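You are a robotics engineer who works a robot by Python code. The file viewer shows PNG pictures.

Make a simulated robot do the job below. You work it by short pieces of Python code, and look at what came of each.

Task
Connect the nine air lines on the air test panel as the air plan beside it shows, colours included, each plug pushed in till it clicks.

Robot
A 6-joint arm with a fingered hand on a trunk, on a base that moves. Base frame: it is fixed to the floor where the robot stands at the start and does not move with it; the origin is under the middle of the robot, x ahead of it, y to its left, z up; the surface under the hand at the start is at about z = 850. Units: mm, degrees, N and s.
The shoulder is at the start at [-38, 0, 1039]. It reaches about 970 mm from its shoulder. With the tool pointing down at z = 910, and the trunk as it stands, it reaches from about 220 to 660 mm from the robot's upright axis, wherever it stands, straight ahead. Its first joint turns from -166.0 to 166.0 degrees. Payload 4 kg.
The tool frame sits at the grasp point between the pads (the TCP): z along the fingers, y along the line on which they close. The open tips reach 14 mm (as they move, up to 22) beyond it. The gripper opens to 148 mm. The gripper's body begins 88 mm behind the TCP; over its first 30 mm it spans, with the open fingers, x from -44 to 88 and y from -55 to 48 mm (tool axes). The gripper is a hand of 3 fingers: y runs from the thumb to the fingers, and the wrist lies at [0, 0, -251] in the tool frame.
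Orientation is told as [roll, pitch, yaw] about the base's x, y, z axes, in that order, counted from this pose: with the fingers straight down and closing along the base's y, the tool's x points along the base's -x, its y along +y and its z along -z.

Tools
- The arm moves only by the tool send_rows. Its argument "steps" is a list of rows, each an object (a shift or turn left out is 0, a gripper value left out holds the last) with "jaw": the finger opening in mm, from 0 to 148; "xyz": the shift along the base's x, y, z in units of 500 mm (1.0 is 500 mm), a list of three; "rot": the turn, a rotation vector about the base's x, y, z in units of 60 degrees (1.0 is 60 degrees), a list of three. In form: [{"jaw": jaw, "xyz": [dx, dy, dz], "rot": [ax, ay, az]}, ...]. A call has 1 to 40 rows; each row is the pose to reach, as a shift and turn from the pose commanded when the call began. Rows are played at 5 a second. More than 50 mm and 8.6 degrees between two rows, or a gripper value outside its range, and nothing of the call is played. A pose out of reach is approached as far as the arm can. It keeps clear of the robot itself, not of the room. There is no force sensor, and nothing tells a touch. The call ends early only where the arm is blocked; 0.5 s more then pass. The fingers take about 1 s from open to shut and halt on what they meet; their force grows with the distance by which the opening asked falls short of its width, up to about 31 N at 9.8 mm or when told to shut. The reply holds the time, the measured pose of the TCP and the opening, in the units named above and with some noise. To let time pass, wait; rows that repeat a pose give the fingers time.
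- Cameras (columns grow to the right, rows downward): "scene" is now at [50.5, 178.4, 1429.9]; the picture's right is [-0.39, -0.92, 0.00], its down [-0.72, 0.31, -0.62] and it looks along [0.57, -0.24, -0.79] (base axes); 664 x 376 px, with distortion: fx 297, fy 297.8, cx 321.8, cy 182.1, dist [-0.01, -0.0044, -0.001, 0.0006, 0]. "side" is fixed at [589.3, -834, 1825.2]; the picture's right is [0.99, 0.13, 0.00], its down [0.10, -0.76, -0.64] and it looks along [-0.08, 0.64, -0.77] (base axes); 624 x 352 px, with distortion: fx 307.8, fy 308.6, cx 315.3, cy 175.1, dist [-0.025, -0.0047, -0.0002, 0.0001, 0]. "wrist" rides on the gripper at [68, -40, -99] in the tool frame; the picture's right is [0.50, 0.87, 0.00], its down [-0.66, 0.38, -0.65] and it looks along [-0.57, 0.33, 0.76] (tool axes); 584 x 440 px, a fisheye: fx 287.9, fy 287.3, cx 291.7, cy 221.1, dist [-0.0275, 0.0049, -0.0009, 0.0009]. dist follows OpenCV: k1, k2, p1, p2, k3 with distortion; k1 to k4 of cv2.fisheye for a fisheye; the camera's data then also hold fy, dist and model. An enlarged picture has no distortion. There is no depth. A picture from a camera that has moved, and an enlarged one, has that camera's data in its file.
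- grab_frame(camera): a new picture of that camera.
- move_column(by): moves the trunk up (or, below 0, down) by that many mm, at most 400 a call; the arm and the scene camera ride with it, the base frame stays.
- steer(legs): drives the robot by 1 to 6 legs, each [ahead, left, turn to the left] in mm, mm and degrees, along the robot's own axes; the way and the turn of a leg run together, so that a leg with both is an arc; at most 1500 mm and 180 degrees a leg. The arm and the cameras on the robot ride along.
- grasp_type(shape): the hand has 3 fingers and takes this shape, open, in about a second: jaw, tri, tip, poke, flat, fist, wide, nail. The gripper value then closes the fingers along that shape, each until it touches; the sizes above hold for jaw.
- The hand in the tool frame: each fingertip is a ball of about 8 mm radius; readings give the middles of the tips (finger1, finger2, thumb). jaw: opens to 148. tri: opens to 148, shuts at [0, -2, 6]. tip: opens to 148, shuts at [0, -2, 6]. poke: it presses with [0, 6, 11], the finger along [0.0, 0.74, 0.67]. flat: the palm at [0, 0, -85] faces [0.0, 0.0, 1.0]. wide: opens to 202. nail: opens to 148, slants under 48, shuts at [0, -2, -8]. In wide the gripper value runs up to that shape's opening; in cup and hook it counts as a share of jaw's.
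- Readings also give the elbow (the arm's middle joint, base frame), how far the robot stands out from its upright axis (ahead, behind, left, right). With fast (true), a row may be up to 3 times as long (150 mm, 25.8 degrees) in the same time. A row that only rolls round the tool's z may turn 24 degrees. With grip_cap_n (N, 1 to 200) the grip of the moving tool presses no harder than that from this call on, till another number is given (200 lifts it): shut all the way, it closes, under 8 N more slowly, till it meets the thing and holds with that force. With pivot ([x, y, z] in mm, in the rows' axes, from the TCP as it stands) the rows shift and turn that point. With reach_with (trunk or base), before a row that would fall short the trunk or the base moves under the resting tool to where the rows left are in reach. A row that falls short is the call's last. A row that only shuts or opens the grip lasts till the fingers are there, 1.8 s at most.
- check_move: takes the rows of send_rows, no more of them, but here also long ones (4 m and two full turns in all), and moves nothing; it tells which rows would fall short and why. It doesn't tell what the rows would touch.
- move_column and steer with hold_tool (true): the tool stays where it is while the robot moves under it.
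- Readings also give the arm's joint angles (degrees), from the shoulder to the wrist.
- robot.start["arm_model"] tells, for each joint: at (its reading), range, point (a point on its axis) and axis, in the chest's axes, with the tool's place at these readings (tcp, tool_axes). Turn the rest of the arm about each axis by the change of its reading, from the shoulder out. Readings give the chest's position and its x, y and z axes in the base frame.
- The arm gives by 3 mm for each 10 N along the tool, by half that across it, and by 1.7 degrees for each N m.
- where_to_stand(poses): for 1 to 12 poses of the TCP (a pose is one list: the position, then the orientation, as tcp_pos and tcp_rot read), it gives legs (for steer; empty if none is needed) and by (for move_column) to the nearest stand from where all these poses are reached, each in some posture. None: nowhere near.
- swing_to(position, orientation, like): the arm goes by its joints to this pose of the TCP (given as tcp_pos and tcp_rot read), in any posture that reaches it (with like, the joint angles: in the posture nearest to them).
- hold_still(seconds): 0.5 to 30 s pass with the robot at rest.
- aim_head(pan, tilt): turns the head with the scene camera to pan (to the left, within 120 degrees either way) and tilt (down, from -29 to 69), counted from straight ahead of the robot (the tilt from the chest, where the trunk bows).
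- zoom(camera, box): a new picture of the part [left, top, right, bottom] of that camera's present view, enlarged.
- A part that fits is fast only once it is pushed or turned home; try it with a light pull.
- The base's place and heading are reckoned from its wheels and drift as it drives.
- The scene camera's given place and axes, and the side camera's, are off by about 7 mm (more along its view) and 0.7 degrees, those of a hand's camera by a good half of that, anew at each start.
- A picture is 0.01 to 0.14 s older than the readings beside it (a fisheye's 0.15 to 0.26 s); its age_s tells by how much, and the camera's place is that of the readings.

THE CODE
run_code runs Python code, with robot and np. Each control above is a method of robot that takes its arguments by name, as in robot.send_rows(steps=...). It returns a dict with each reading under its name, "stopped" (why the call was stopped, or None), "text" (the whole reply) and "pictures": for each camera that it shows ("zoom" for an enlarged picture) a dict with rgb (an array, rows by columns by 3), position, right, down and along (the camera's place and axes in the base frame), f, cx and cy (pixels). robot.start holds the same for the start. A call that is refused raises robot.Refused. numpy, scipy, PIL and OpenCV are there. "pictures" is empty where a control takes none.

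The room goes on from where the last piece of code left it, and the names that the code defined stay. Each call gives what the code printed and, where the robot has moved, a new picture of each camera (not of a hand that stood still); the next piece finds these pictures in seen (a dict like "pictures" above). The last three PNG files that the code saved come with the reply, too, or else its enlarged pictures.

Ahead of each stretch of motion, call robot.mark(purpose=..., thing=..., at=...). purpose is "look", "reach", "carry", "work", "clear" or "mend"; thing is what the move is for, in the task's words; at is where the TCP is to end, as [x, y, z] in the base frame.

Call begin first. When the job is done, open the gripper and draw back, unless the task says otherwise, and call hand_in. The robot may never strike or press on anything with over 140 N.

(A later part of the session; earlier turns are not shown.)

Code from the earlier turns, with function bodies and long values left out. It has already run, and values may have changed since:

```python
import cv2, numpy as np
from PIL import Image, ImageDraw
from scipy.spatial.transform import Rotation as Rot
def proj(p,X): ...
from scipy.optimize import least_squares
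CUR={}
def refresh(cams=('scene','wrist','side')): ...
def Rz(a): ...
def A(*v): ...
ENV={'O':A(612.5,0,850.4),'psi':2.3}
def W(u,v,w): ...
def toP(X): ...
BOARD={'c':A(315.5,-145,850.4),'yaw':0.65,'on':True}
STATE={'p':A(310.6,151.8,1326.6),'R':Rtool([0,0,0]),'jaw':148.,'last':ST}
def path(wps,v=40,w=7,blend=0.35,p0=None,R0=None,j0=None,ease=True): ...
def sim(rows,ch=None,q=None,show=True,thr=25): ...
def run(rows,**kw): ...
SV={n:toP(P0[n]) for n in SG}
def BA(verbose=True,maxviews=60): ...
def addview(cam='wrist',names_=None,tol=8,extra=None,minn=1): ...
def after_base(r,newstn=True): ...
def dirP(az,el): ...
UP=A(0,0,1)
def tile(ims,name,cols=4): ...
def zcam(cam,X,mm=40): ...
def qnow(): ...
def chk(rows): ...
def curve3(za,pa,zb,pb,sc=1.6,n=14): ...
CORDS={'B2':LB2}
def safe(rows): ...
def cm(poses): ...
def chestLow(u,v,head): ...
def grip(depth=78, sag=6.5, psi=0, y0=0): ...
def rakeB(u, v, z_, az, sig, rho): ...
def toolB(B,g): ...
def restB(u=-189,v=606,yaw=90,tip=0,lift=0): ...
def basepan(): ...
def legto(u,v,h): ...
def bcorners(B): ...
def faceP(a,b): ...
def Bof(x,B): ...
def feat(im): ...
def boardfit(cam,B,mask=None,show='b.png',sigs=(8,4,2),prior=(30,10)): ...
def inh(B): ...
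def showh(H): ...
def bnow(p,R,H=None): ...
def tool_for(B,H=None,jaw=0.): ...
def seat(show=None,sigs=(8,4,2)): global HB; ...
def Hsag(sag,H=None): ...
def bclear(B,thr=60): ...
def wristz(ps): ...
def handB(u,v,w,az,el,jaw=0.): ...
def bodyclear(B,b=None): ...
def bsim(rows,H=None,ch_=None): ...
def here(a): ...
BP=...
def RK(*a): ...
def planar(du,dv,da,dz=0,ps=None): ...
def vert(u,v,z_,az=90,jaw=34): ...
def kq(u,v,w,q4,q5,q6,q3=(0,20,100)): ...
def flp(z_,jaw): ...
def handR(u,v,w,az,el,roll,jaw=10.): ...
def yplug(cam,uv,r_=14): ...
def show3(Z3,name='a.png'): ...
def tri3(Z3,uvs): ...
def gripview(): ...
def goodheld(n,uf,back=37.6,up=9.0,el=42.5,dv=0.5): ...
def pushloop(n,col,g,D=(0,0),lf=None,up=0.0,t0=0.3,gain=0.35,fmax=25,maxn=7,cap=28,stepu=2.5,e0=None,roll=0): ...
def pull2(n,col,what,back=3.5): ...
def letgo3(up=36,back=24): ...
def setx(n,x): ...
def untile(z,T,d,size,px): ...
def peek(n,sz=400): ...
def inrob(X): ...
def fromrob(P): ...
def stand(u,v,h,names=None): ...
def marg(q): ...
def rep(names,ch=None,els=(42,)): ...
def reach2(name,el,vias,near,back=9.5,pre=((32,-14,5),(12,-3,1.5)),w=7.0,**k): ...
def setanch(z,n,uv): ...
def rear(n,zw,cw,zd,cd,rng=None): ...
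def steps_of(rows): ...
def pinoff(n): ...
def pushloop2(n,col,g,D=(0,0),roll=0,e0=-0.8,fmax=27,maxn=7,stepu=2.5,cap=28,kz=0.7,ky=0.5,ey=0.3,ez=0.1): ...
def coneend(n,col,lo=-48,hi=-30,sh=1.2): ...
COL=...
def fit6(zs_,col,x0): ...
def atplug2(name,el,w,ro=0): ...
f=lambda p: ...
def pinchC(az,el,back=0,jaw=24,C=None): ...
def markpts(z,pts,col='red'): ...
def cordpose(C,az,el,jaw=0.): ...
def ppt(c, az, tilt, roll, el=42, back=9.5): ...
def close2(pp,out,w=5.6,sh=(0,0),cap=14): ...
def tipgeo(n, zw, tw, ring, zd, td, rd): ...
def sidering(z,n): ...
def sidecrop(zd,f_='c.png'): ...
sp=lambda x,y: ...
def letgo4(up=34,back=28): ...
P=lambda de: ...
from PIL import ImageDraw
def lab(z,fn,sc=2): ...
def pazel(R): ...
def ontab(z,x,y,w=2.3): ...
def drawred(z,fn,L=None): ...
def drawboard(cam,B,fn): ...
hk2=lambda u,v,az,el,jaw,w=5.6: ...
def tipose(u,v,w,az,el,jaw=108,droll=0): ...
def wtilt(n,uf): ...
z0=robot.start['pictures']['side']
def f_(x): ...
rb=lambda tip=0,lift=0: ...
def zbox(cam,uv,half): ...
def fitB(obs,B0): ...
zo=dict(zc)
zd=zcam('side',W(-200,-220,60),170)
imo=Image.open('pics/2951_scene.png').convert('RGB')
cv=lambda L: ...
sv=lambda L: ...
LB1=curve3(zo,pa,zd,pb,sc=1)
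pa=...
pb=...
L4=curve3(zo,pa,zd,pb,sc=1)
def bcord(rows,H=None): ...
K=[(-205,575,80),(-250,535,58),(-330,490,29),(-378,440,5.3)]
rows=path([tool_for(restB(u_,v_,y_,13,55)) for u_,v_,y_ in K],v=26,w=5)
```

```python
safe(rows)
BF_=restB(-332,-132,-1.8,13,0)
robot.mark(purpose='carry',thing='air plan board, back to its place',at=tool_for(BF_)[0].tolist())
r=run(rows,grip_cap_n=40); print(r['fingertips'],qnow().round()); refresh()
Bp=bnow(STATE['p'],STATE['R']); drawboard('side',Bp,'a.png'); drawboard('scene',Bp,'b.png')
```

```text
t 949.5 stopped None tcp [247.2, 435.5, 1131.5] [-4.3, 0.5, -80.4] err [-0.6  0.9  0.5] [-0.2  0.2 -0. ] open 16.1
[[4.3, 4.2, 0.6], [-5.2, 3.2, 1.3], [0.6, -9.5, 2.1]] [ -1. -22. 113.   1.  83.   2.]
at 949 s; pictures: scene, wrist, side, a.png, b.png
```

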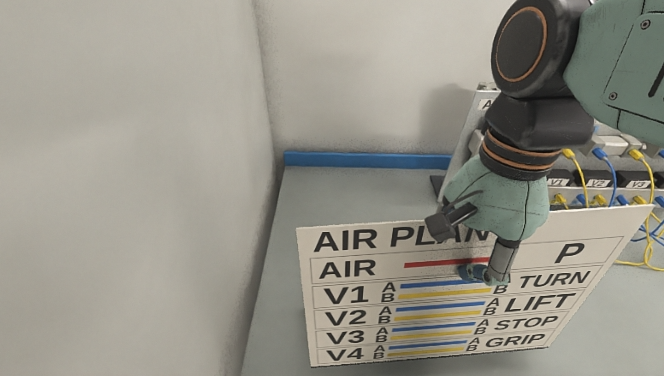

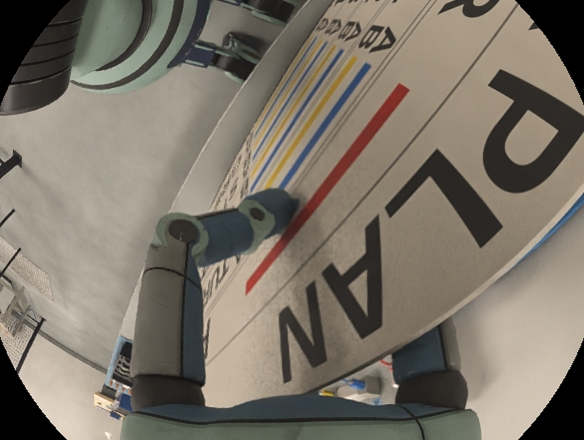

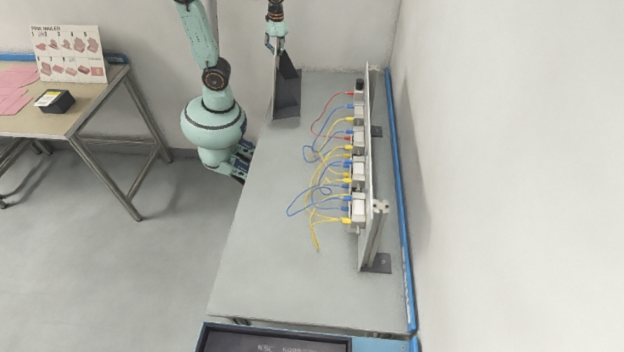

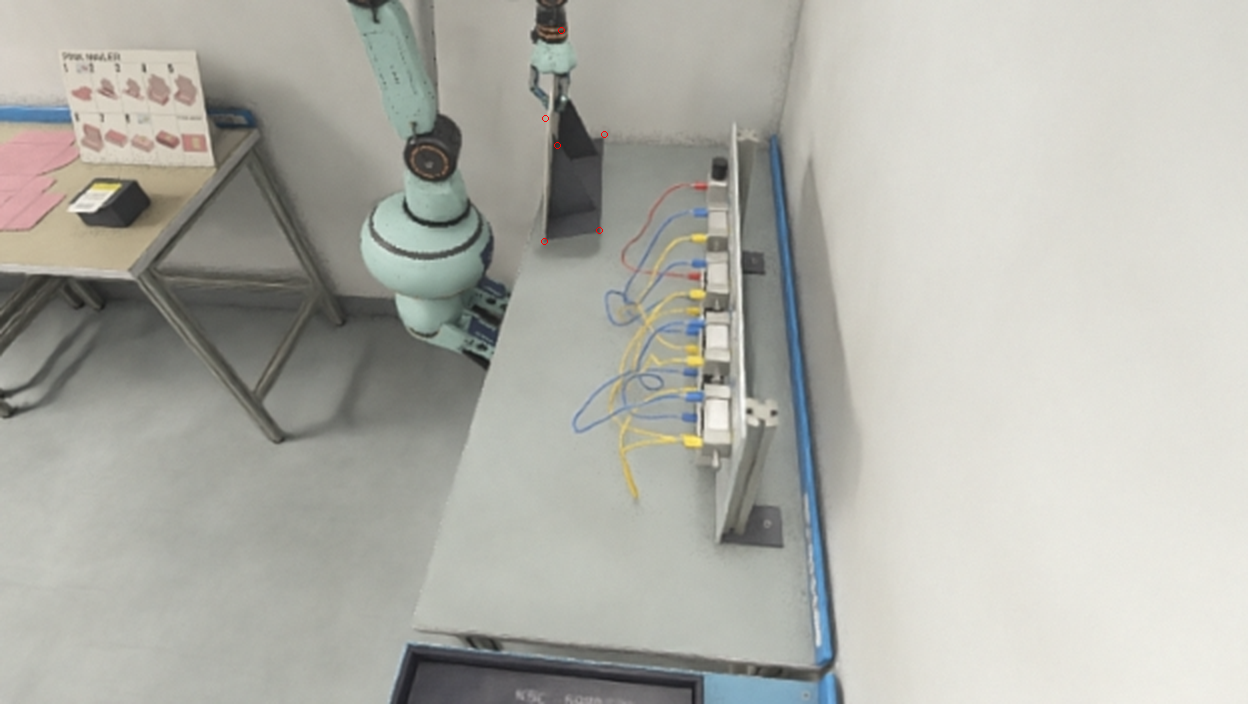

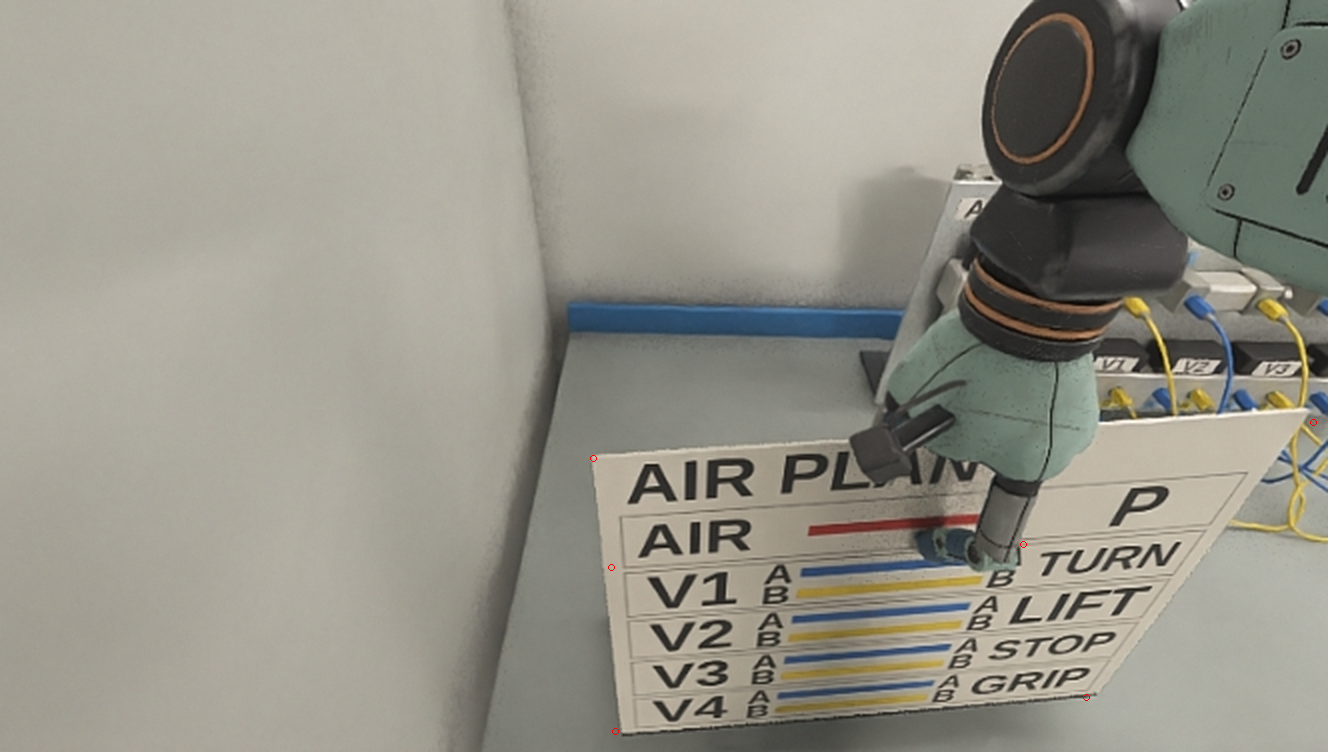

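```python
r=robot.steer(legs=[legto(-612,-138,0)]); after_base(r); refresh(); print(r['fingertips'])
try:
    print(addview('scene',tol=20)); BA()
except Exception as e: print(e)
print(basepan())
```

```text
{'t': 954.8, 'stopped': None, 'tcp_pos': [266.0, -133.3, 1130.6], 'tcp_rot': [-4.3, 0.5, -88.3], 'robot x, y, heading': [13.8, -154.4, 2.9], 'chest position': [-54.9, -158.3, 1043.4], 'chest axes': [[0.9818, 0.052, -0.1827], [-0.0529, 0.9986, -0.0001], [0.1824, 0.0098, 0.9832]], 'trunk travel left (down, up)': [-189.0, 127.0], 'stands out': [315.0, 311.0, 342.0, 260.0]}
[[4.3, 4.2, 0.6], [-5.2, 3.2, 1.3], [0.6, -9.5, 2.1]]
scene rings []
{}
cost 45.9 n 228 worst [('TL', 2, 2.8), ('Y4a', 2, 1.8), ('Y1b', 10, 1.5)] wrist [-1.86 -5.17 -8.74 -0.03  0.08  0.06] sta [623.43  19.37   4.09] oz 851.5 rows 73.0 213.3 last e [-0.13 -0.03  0.12 -0.02 -0.06 -0.01]
[-620.5 -129.8   -1.2]
at 955 s; pictures: scene, wrist, side, 3307_zoom.png, 3308_zoom.png, 3309_zoom.png
```

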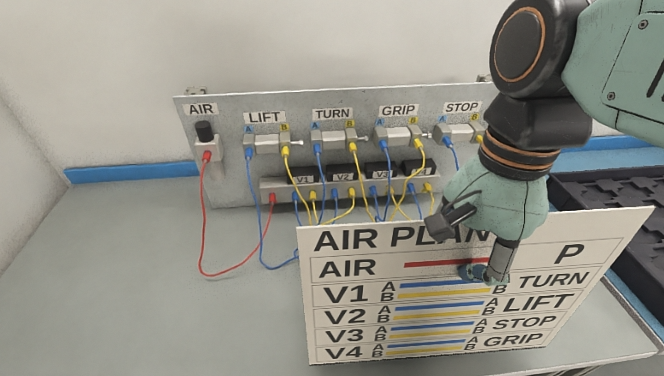

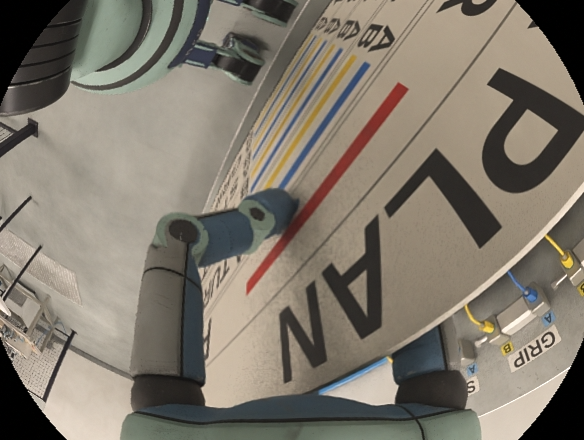

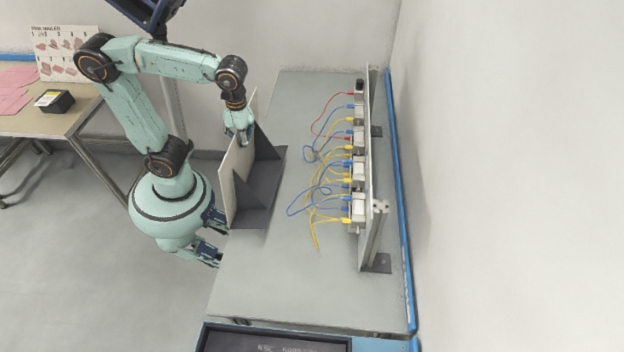

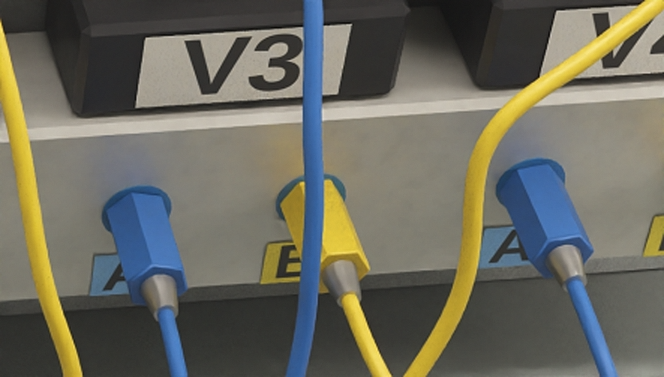

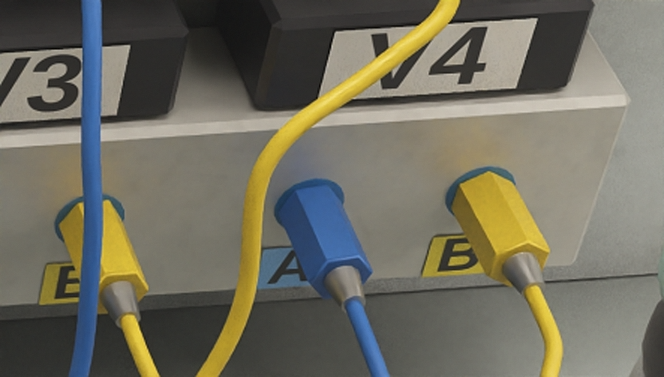

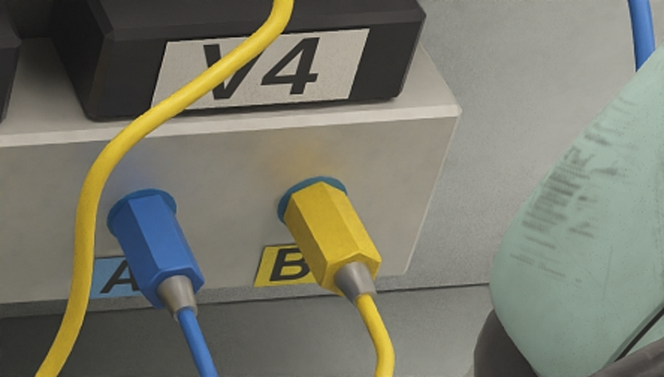

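```python
zb=zbox('side',(254,160),82); Bp=bnow(STATE['p'],STATE['R'])
def showB(z,B,fn,sc=2,B2=None):
    im=Image.fromarray(z['rgb']).resize((z['rgb'].shape[1]*sc,z['rgb'].shape[0]*sc),Image.LANCZOS); dr=ImageDraw.Draw(im)
    for Bx,c_ in((B,'red'),(B2,'lime')):
        if Bx is None: continue
        c=bcorners(Bx)
        for k,(x_,y_) in zip(c,(proj(z,np.array(list(c.values())))+0.5)*sc):
            dr.ellipse([x_-3,y_-3,x_+3,y_+3],outline=c_); dr.text((x_+6,y_-4),k,fill=c_); print(c_,k,round(x_),round(y_),toP(c[k]).round())
    im.save(fn)
showB(zb,Bp,'a.png')
```

```text
red TN 632 31 [-354.   75.  356.]
red TF 465 395 [-372. -325.  357.]
red BN 642 291 [-392.   76.   54.]
red BF 514 636 [-410. -324.   55.]
red RN 766 281 [-263.   70.   83.]
red RF 665 636 [-282. -329.   84.]
at 955 s; pictures: a.png
```

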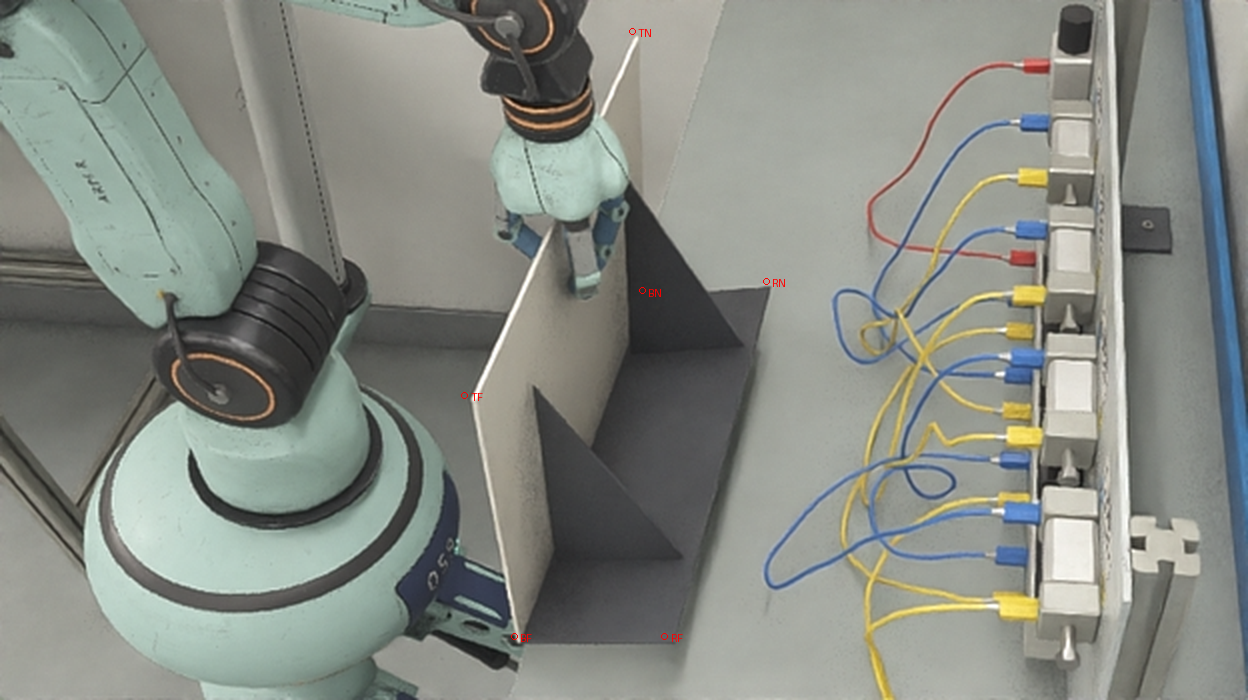

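```python
ob=[('TN',(638,38)),('TF',(474,400)),('BF',(516,642)),('RF',(676,643)),('RN',(770,287))]
def mkB(x):
    Q=Rz(x[2])@Rot.from_rotvec(Bp[1][:,1]*np.radians(-x[3])).as_matrix(); c0=STATE['p']
    return (c0+Rz(ENV['psi'])@A(x[0],x[1],0)+Q@(Bp[0]-c0),Q@Bp[1])
def f_(x):
    c=bcorners(mkB(x)); return np.concatenate([proj(zb,np.array([c[k]]))[0]-(np.array(uv)/2-0.5) for k,uv in ob])
so=least_squares(f_,np.zeros(4)); print(so.x,so.fun.round(1)); Bm=mkB(so.x); print({k:toP(x).round() for k,x in bcorners(Bm).items()}, np.degrees(np.arcsin(Bm[1][2,0])))
OFF=Rz(ENV['psi'])@A(so.x[0],so.x[1],0); DY=so.x[2]
# target in my (slightly shifted) frame
TU,TV,TY=-331-so.x[0],-132-so.x[1],-1.8-DY
rb=lambda tip=0,lift=0,du=0:restB(TU+du,TV,TY,tip,lift)
rows=path([tool_for(rb(12,14,-42)),tool_for(rb(11,7,0))+(14,),tool_for(rb(11,4,0))+(5,)],v=18)
chk(rows); bsim(rows); bcord(rows); print([toP(bnow(p,R)[0]).round() for p,R,j in rows])
```

```text
[ 6.5 -5.3  0.2 -0.4] [ 0.2 -1.3  0.3  1.2  1.8  0.3 -2.2 -0.1 -0.  -0.8]
{'TN': array([-348.,   70.,  356.]), 'TF': array([-364., -330.,  357.]), 'BN': array([-388.,   71.,   54.]), 'BF': array([-404., -329.,   55.]), 'RN': array([-259.,   65.,   83.]), 'RF': array([-276., -334.,   84.])} 12.418045581198458
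8 rows; ik err 0.0 max dq 2 limit margin 33 min|q5| 76 q [ -0.5  -8.4 107.9   0.7  76.    1. ] []
every row is in reach
board: {'table': (4, 7)}
cords {'B2': (26, 6), 'B3': (43, 6), 'Y2': (23, 7), 'Y1': (2, 5), 'Y3': (45, 6), 'B1': (7, 5)}
[array([-397., -124.,   48.]), array([-390., -125.,   34.]), array([-382., -126.,   20.]), array([-371., -127.,   13.]), array([-360., -127.,   11.]), array([-348., -127.,    9.]), array([-338., -127.,    6.]), array([-338., -127.,    4.])]
at 955 s; pictures: scene, wrist, side
```

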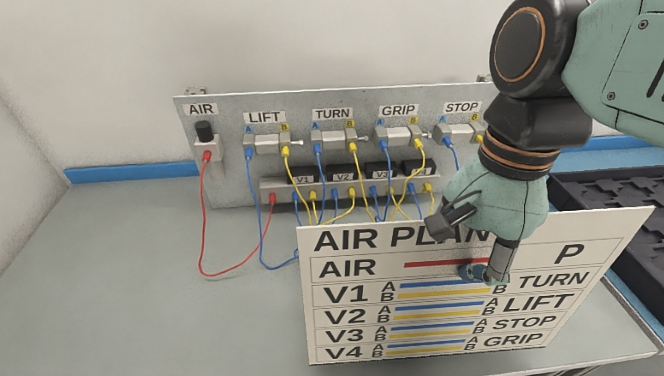

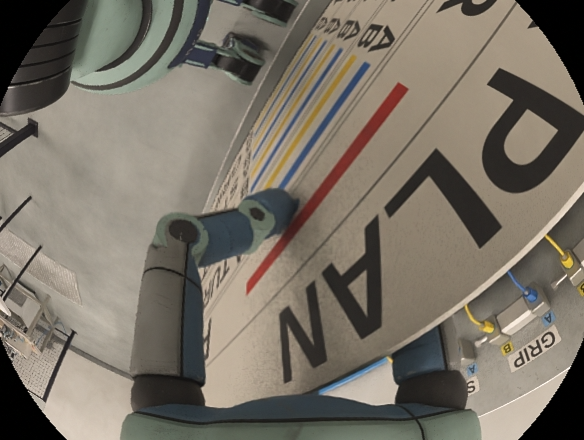

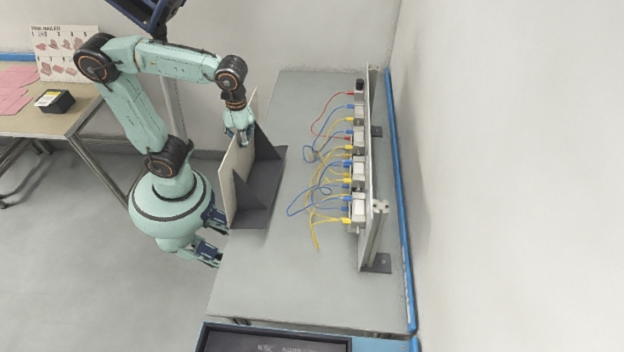

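```python
safe(rows)
robot.mark(purpose='carry',thing='air plan board, back to its place',at=tool_for(rb(11,0))[0].tolist())
r=run(rows,grip_cap_n=40); print(r['fingertips']); refresh()
zb=zbox('side',(280,180),72); Bp=bnow(STATE['p']+OFF,STATE['R']); showB(zb,Bp,'a.png',B2=restB(-303,-132,-1.8))
```

```text
t 956.7 stopped None tcp [339.7, -129.7, 1079.5] [-5.9, 0.6, -87.9] err [3.1 2.  0.8] [-0.1 -0.2 -0.2] open 16.1
[[4.3, 4.2, 0.6], [-5.2, 3.2, 1.3], [0.6, -9.5, 2.1]]
red TN 617 -40 [-276.   66.  305.]
red TF 473 386 [-291. -334.  305.]
red BN 598 235 [-324.   68.    4.]
red BF 481 633 [-338. -332.    4.]
red RN 740 228 [-194.   63.   29.]
red RF 654 637 [-209. -337.   29.]
lime TN 730 -12 [-193.   65.  286.]
lime TF 624 418 [-205. -335.  286.]
lime BN 628 240 [-297.   68.    0.]
lime BF 521 639 [-309. -332.    0.]
lime RN 774 253 [-165.   64.    0.]
lime RF 700 659 [-177. -336.    0.]
at 957 s; pictures: scene, wrist, side, a.png
```

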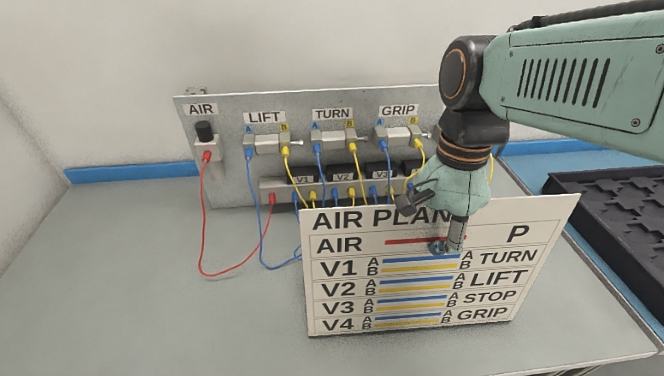

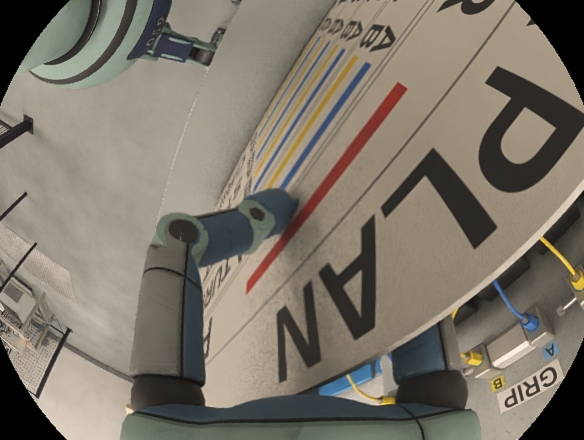

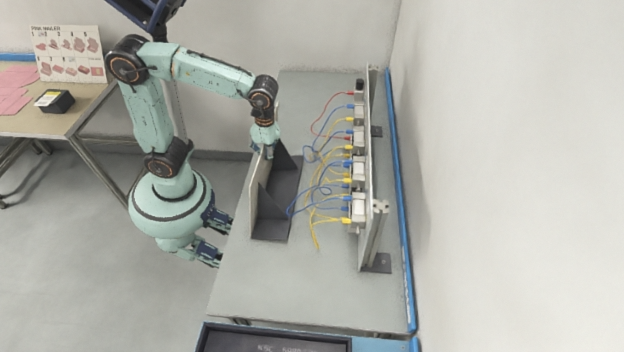

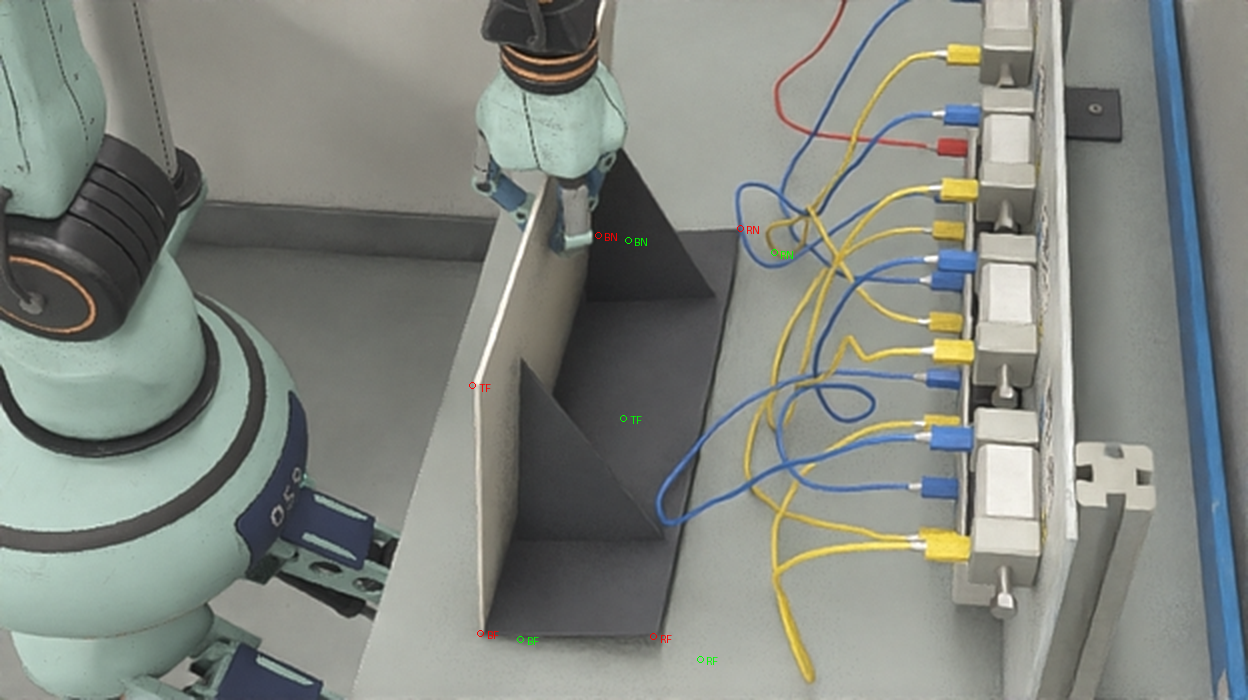

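```python
TU+=4
rows=path([tool_for(rb(10,-0.8))],v=3,ease=False); sim(rows)
r=run(rows,grip_cap_n=40)
top=rb()[0]+rb()[1]@A(106,0,286); Re=toolB(rb(),grip(70,19))[1]
g2=toolB(rb(6),grip(76,8))
r2=path([(g2[0],g2[1],22.)+(9,),(top+Re@A(0,3,66),Re,80.)+(11,)],v=10,w=3)
chk(r2); print([(toP(p).round(),round(j)) for p,R,j in [(STATE['p'],0,0)]+r2]); refresh()
zb=zbox('side',(280,180),72); showB(zb,restB(TU+so.x[0],-132,-1.8,10,0),'a.png')
```

```text
4 rows; ik err 0.0 max dq 1 limit margin 39 min|q5| 76 q [ -0.5  -6.4 106.6   0.8  76.3   1. ] []
t 957.8 stopped None tcp [344.9, -131.0, 1073.4] [-7.1, 0.7, -87.8] err [0.4 0.3 0.2] [ 0.   0.  -0.1] open 16.1
8 rows; ik err 0.0 max dq 1 limit margin 39 min|q5| 72 q [-1.1 -1.  99.8 -0.2 71.6  2.1] []
every row is in reach
[(array([-289., -130.,  222.]), 0), (array([-285., -130.,  221.]), 6), (array([-277., -129.,  220.]), 17), (array([-269., -129.,  220.]), 28), (array([-259., -129.,  220.]), 40), (array([-250., -130.,  220.]), 51), (array([-240., -130.,  220.]), 63), (array([-231., -130.,  220.]), 74), (array([-226., -131.,  220.]), 80)]
red TN 629 -34 [-268.   66.  300.]
red TF 492 392 [-281. -334.  300.]
red BN 602 238 [-321.   68.    0.]
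red BF 488 637 [-333. -332.    0.]
red RN 744 233 [-191.   64.   23.]
red RF 662 641 [-203. -336.   23.]
at 958 s; pictures: scene, wrist, side, a.png
```

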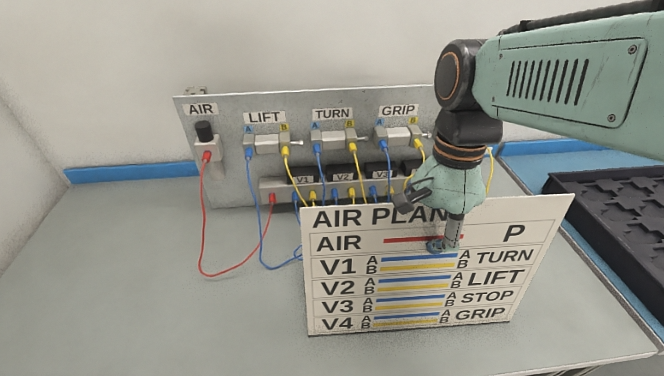

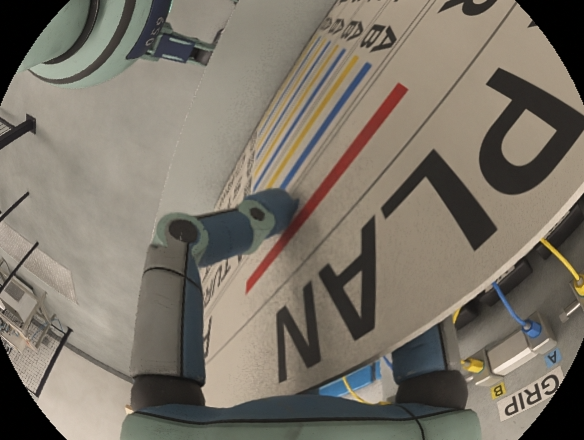

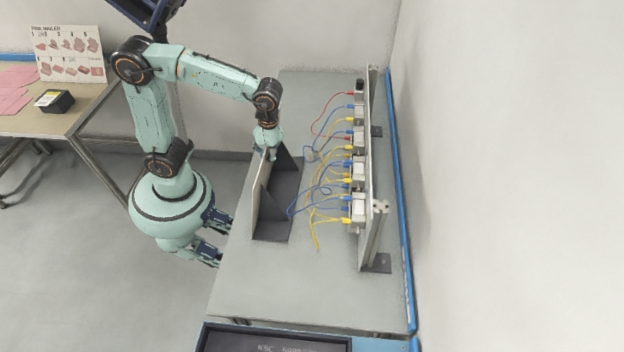

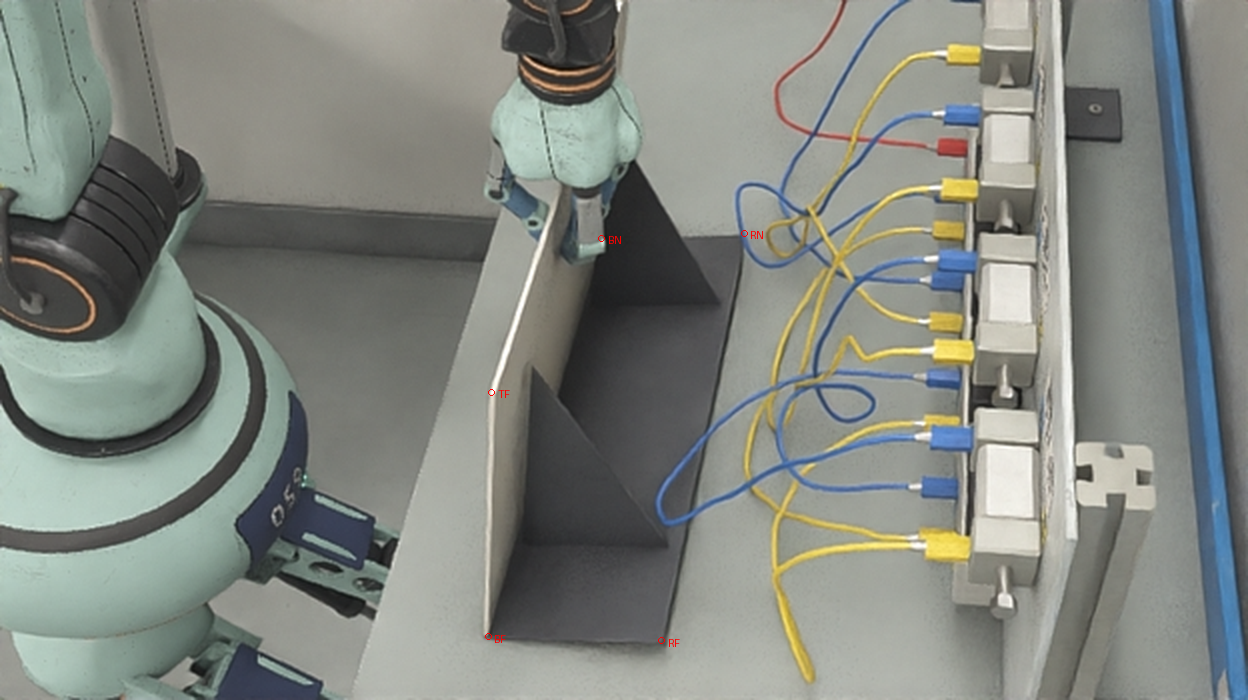

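```python
safe(r2)
robot.mark(purpose='clear',thing='air plan board',at=(r2[-1][0]+UP*100).tolist())
r=run(r2,grip_cap_n=12); print(r['fingertips']); refresh()
zb=zbox('side',(280,180),72); showB(zb,restB(TU+so.x[0],-132,-1.8,0,0),'a.png')
```

```text
t 959.7 stopped None tcp [408.9, -126.4, 1070.8] [-1.0, 0.2, -87.8] err [ 1.3  0.6 -0.7] [0.2 0.  0.2] open 80.3
[[42.0, 25.3, 5.4], [-43.2, 25.6, 5.1], [-0.3, -46.8, 6.0]]
red TN 698 -14 [-217.   65.  286.]
red TF 583 415 [-229. -335.  286.]
red BN 602 238 [-321.   68.    0.]
red BF 488 637 [-333. -332.    0.]
red RN 748 251 [-189.   64.    0.]
red RF 667 656 [-201. -336.    0.]
at 960 s; pictures: scene, wrist, side, a.png
```

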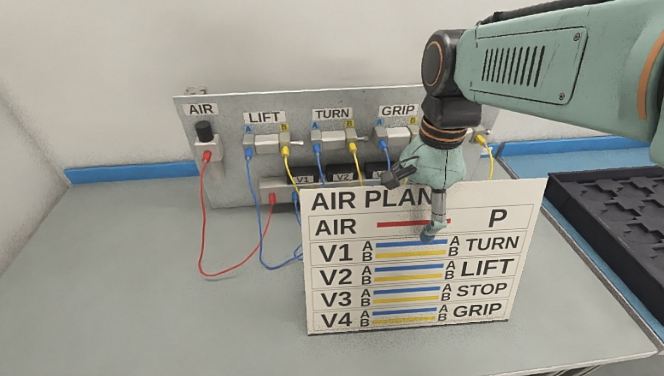

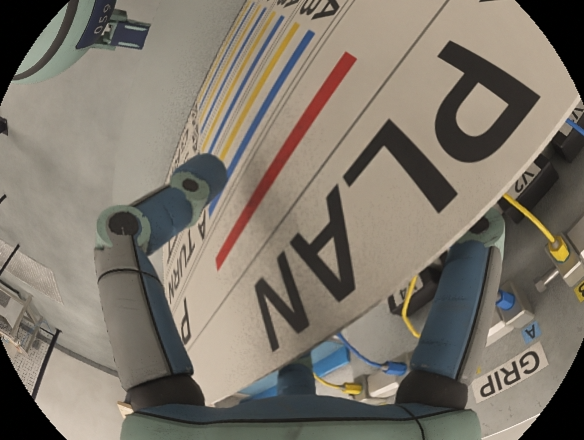

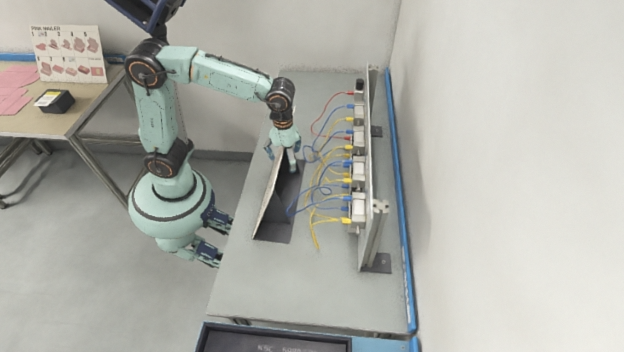

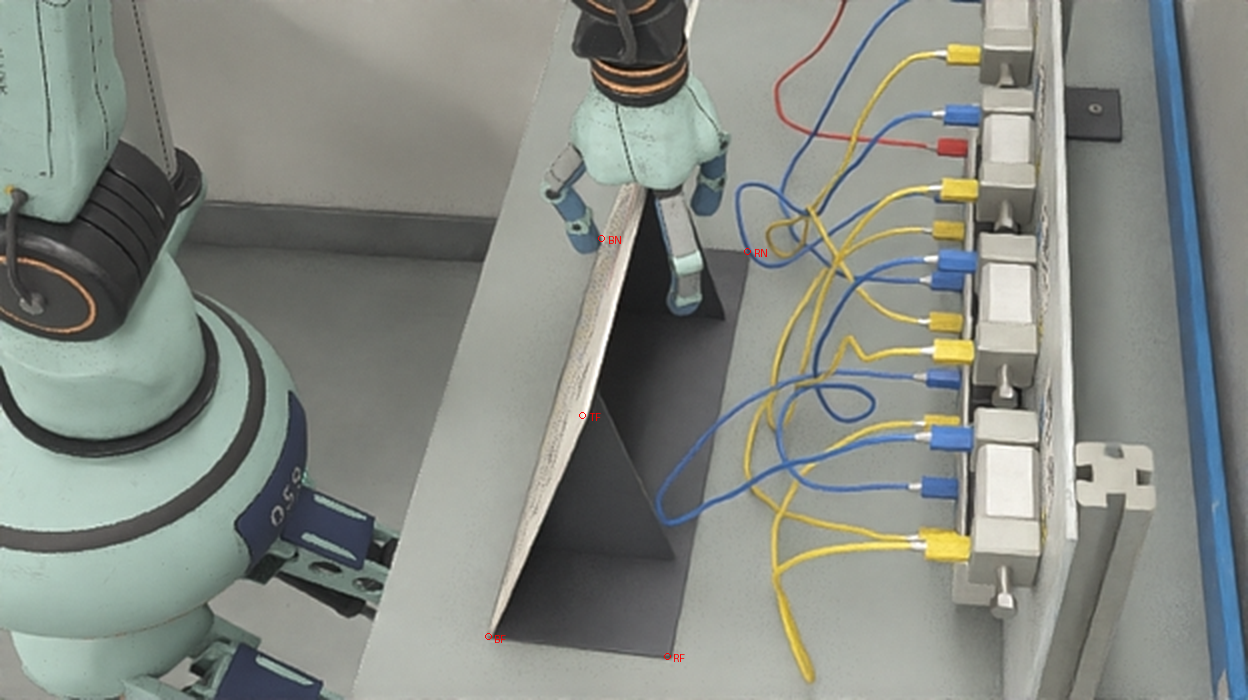

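```python
BOARD.update(c=W(TU,TV,0),yaw=ENV['psi']+TY,on=True)
p,R=STATE['p'],STATE['R']
rows=path([(p+UP*112,R,80.),(p+UP*165-dirP(0,0)*60,R,90.)],v=26,blend=0.25)
chk(rows); safe(rows)
robot.mark(purpose='clear',thing='air plan board and panel',at=rows[-1][0].tolist())
r=run(rows,grip_cap_n=12); r=robot.hold_still(seconds=1.0); STATE['last']=r; refresh()
for k in SV: print(k,COL[k],[float(x) for x in coneend(k,COL[k])])
zd=zcam('side',W(-90,130,110),215); lab(zd,'a.png'); zd=zcam('side',W(-110,-200,110),200); lab(zd,'b.png')
a_=Image.fromarray(z0['rgb']).crop((190,50,420,300)).resize((690,750),Image.LANCZOS); b_=Image.fromarray(CUR['side']['rgb']).crop((190,50,420,300)).resize((690,750),Image.LANCZOS); tile([a_,b_],'c.png',2)
```

```text
9 rows; ik err 0.0 max dq 4 limit margin 18 min|q5| 74 q [ -1.2 -10.4  83.7  -0.2  97.2   2.1] [(13, 'tip-board', 0), (18, 'finger-board', 0)]
every row is in reach
t 962.2 stopped None tcp [348.2, -130.5, 1237.3] [-1.0, 0.2, -87.8] err [0.5 0.8 0.8] [0.2 0.  0.2] open 88.5
AIR r [-35.47, 0.2, 12.9]
LA b [-35.61, -0.8, 11.8]
LB y [-35.84, 0.2, 17.5]
TA b [-35.91, 0.7, 13.4]
TB y [-35.78, 0.7, 17.2]
GA b [-35.8, 1.2, 13.9]
P r [-35.51, 0.7, 13.1]
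V1A b [-35.85, 0.2, 9.1]
V1B y [-36.01, 1.2, 14.9]
GB y [-35.99, -0.3, 18.0]
SA b [-36.11, 0.7, 14.2]
SB y [-36.05, 1.7, 20.5]
V2A b [-35.71, 0.2, 11.0]
V2B y [-35.7, 1.2, 17.0]
V3A b [-35.99, 0.7, 10.5]
V3B y [-35.84, 0.7, 18.0]
V4A b [-35.95, 0.2, 11.3]
V4B y [-35.92, 0.7, 16.0]
at 963 s; pictures: scene, wrist, side, a.png, b.png, c.png
```

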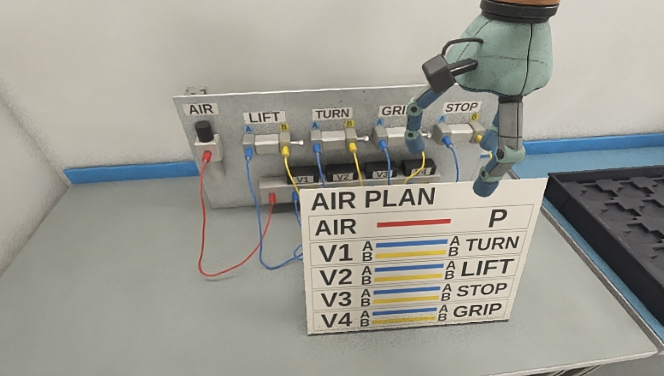

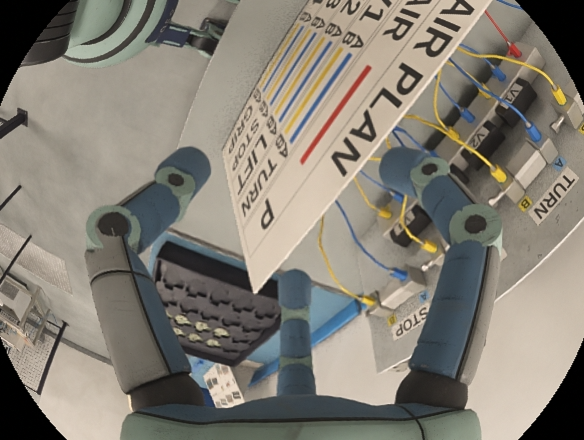

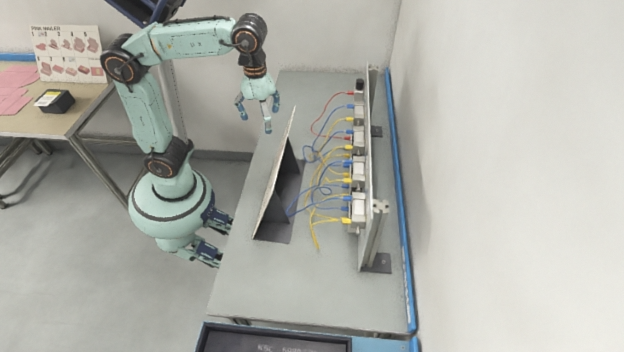

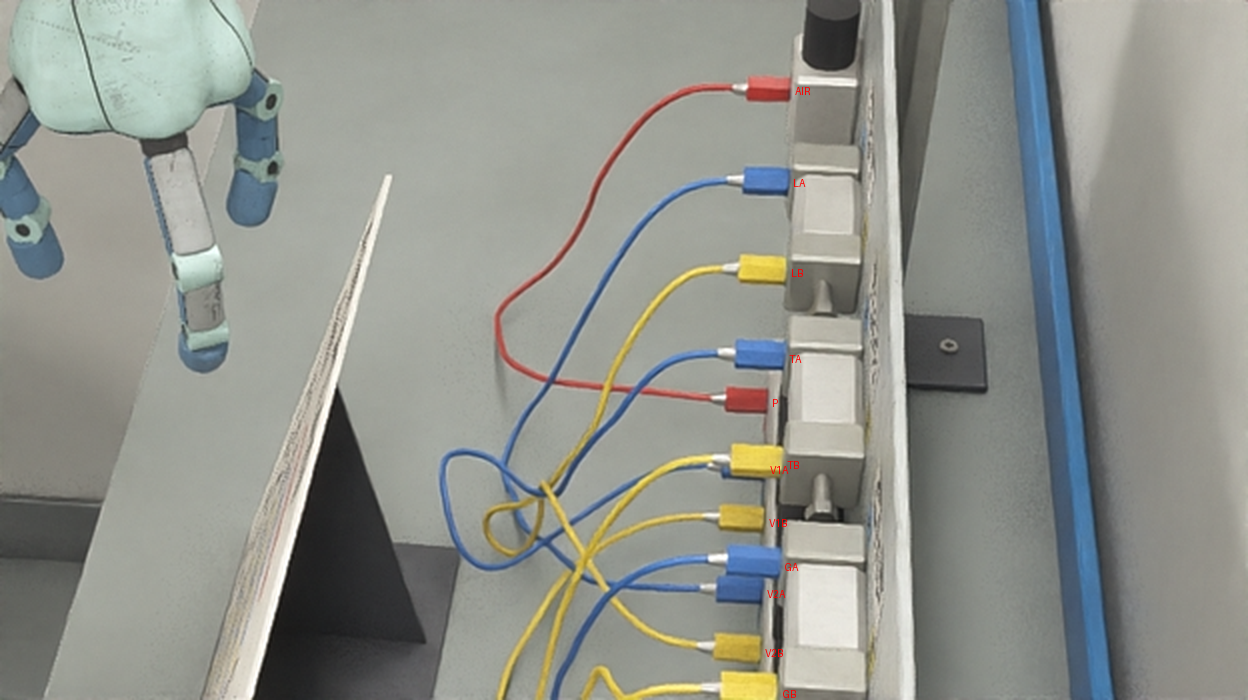

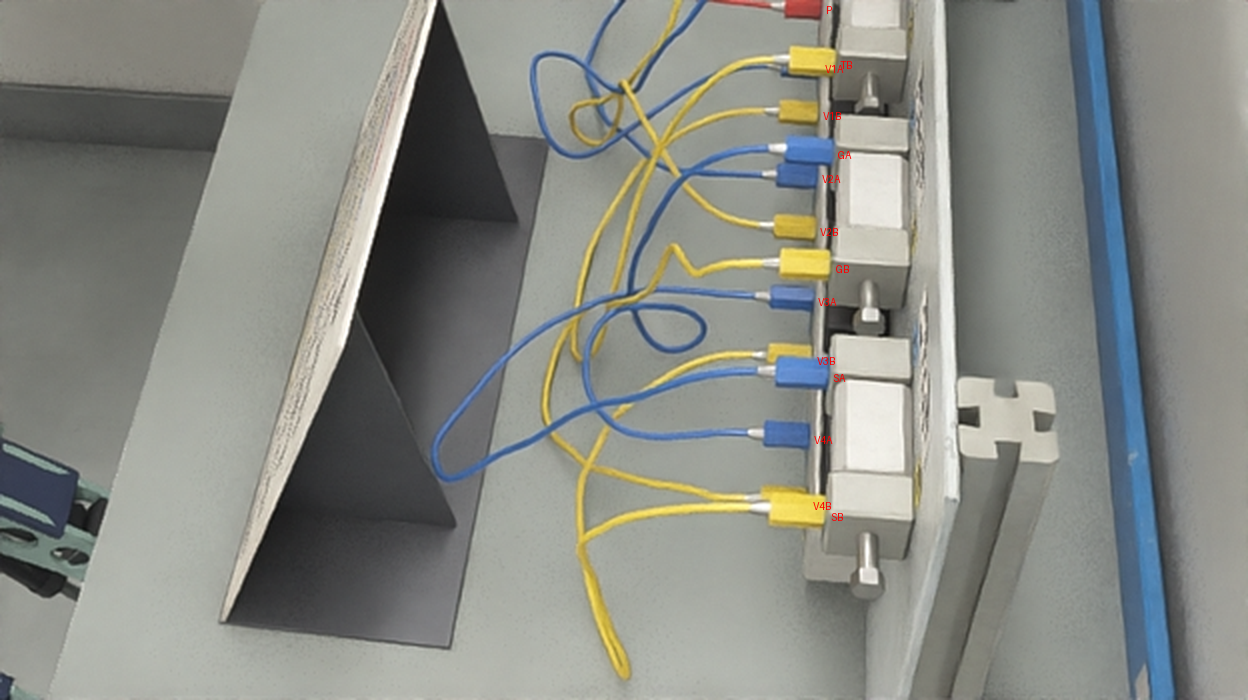

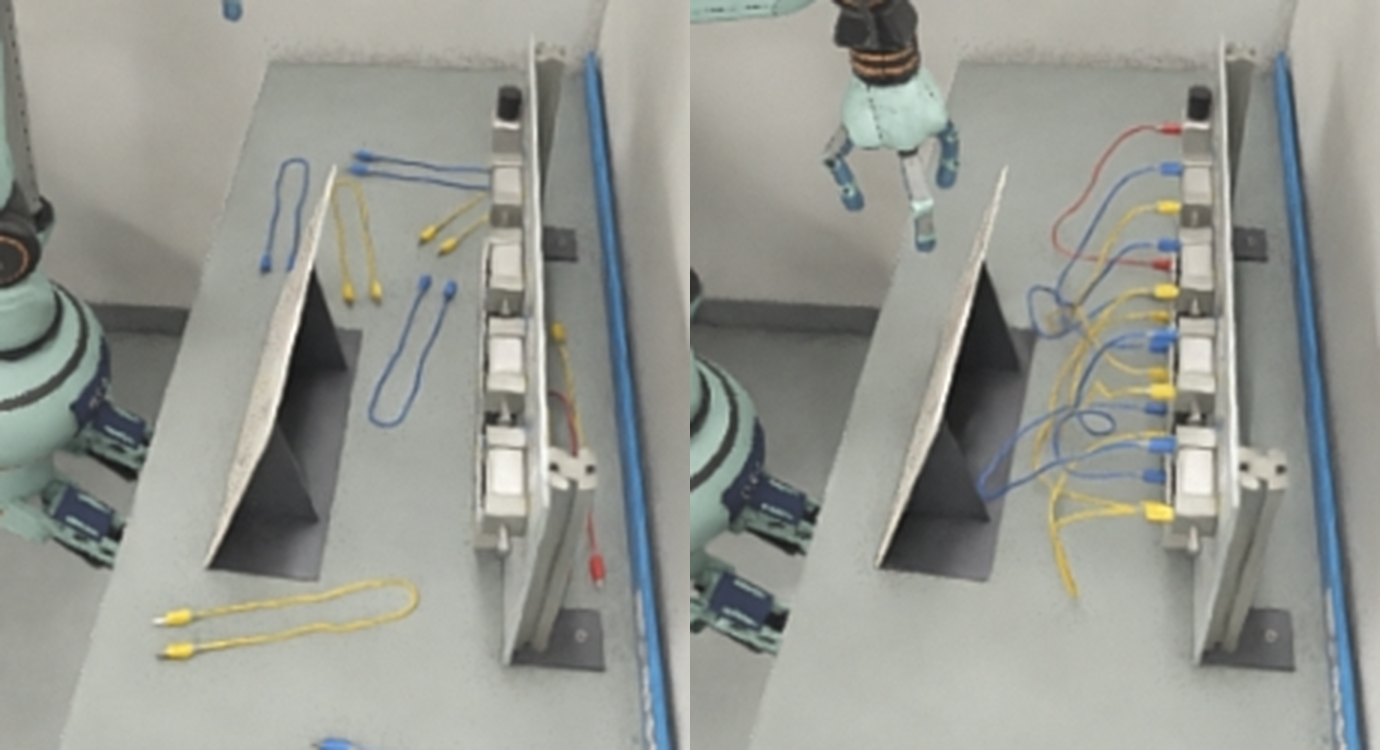

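Request:
hand_in()

```text
Handed in.
```

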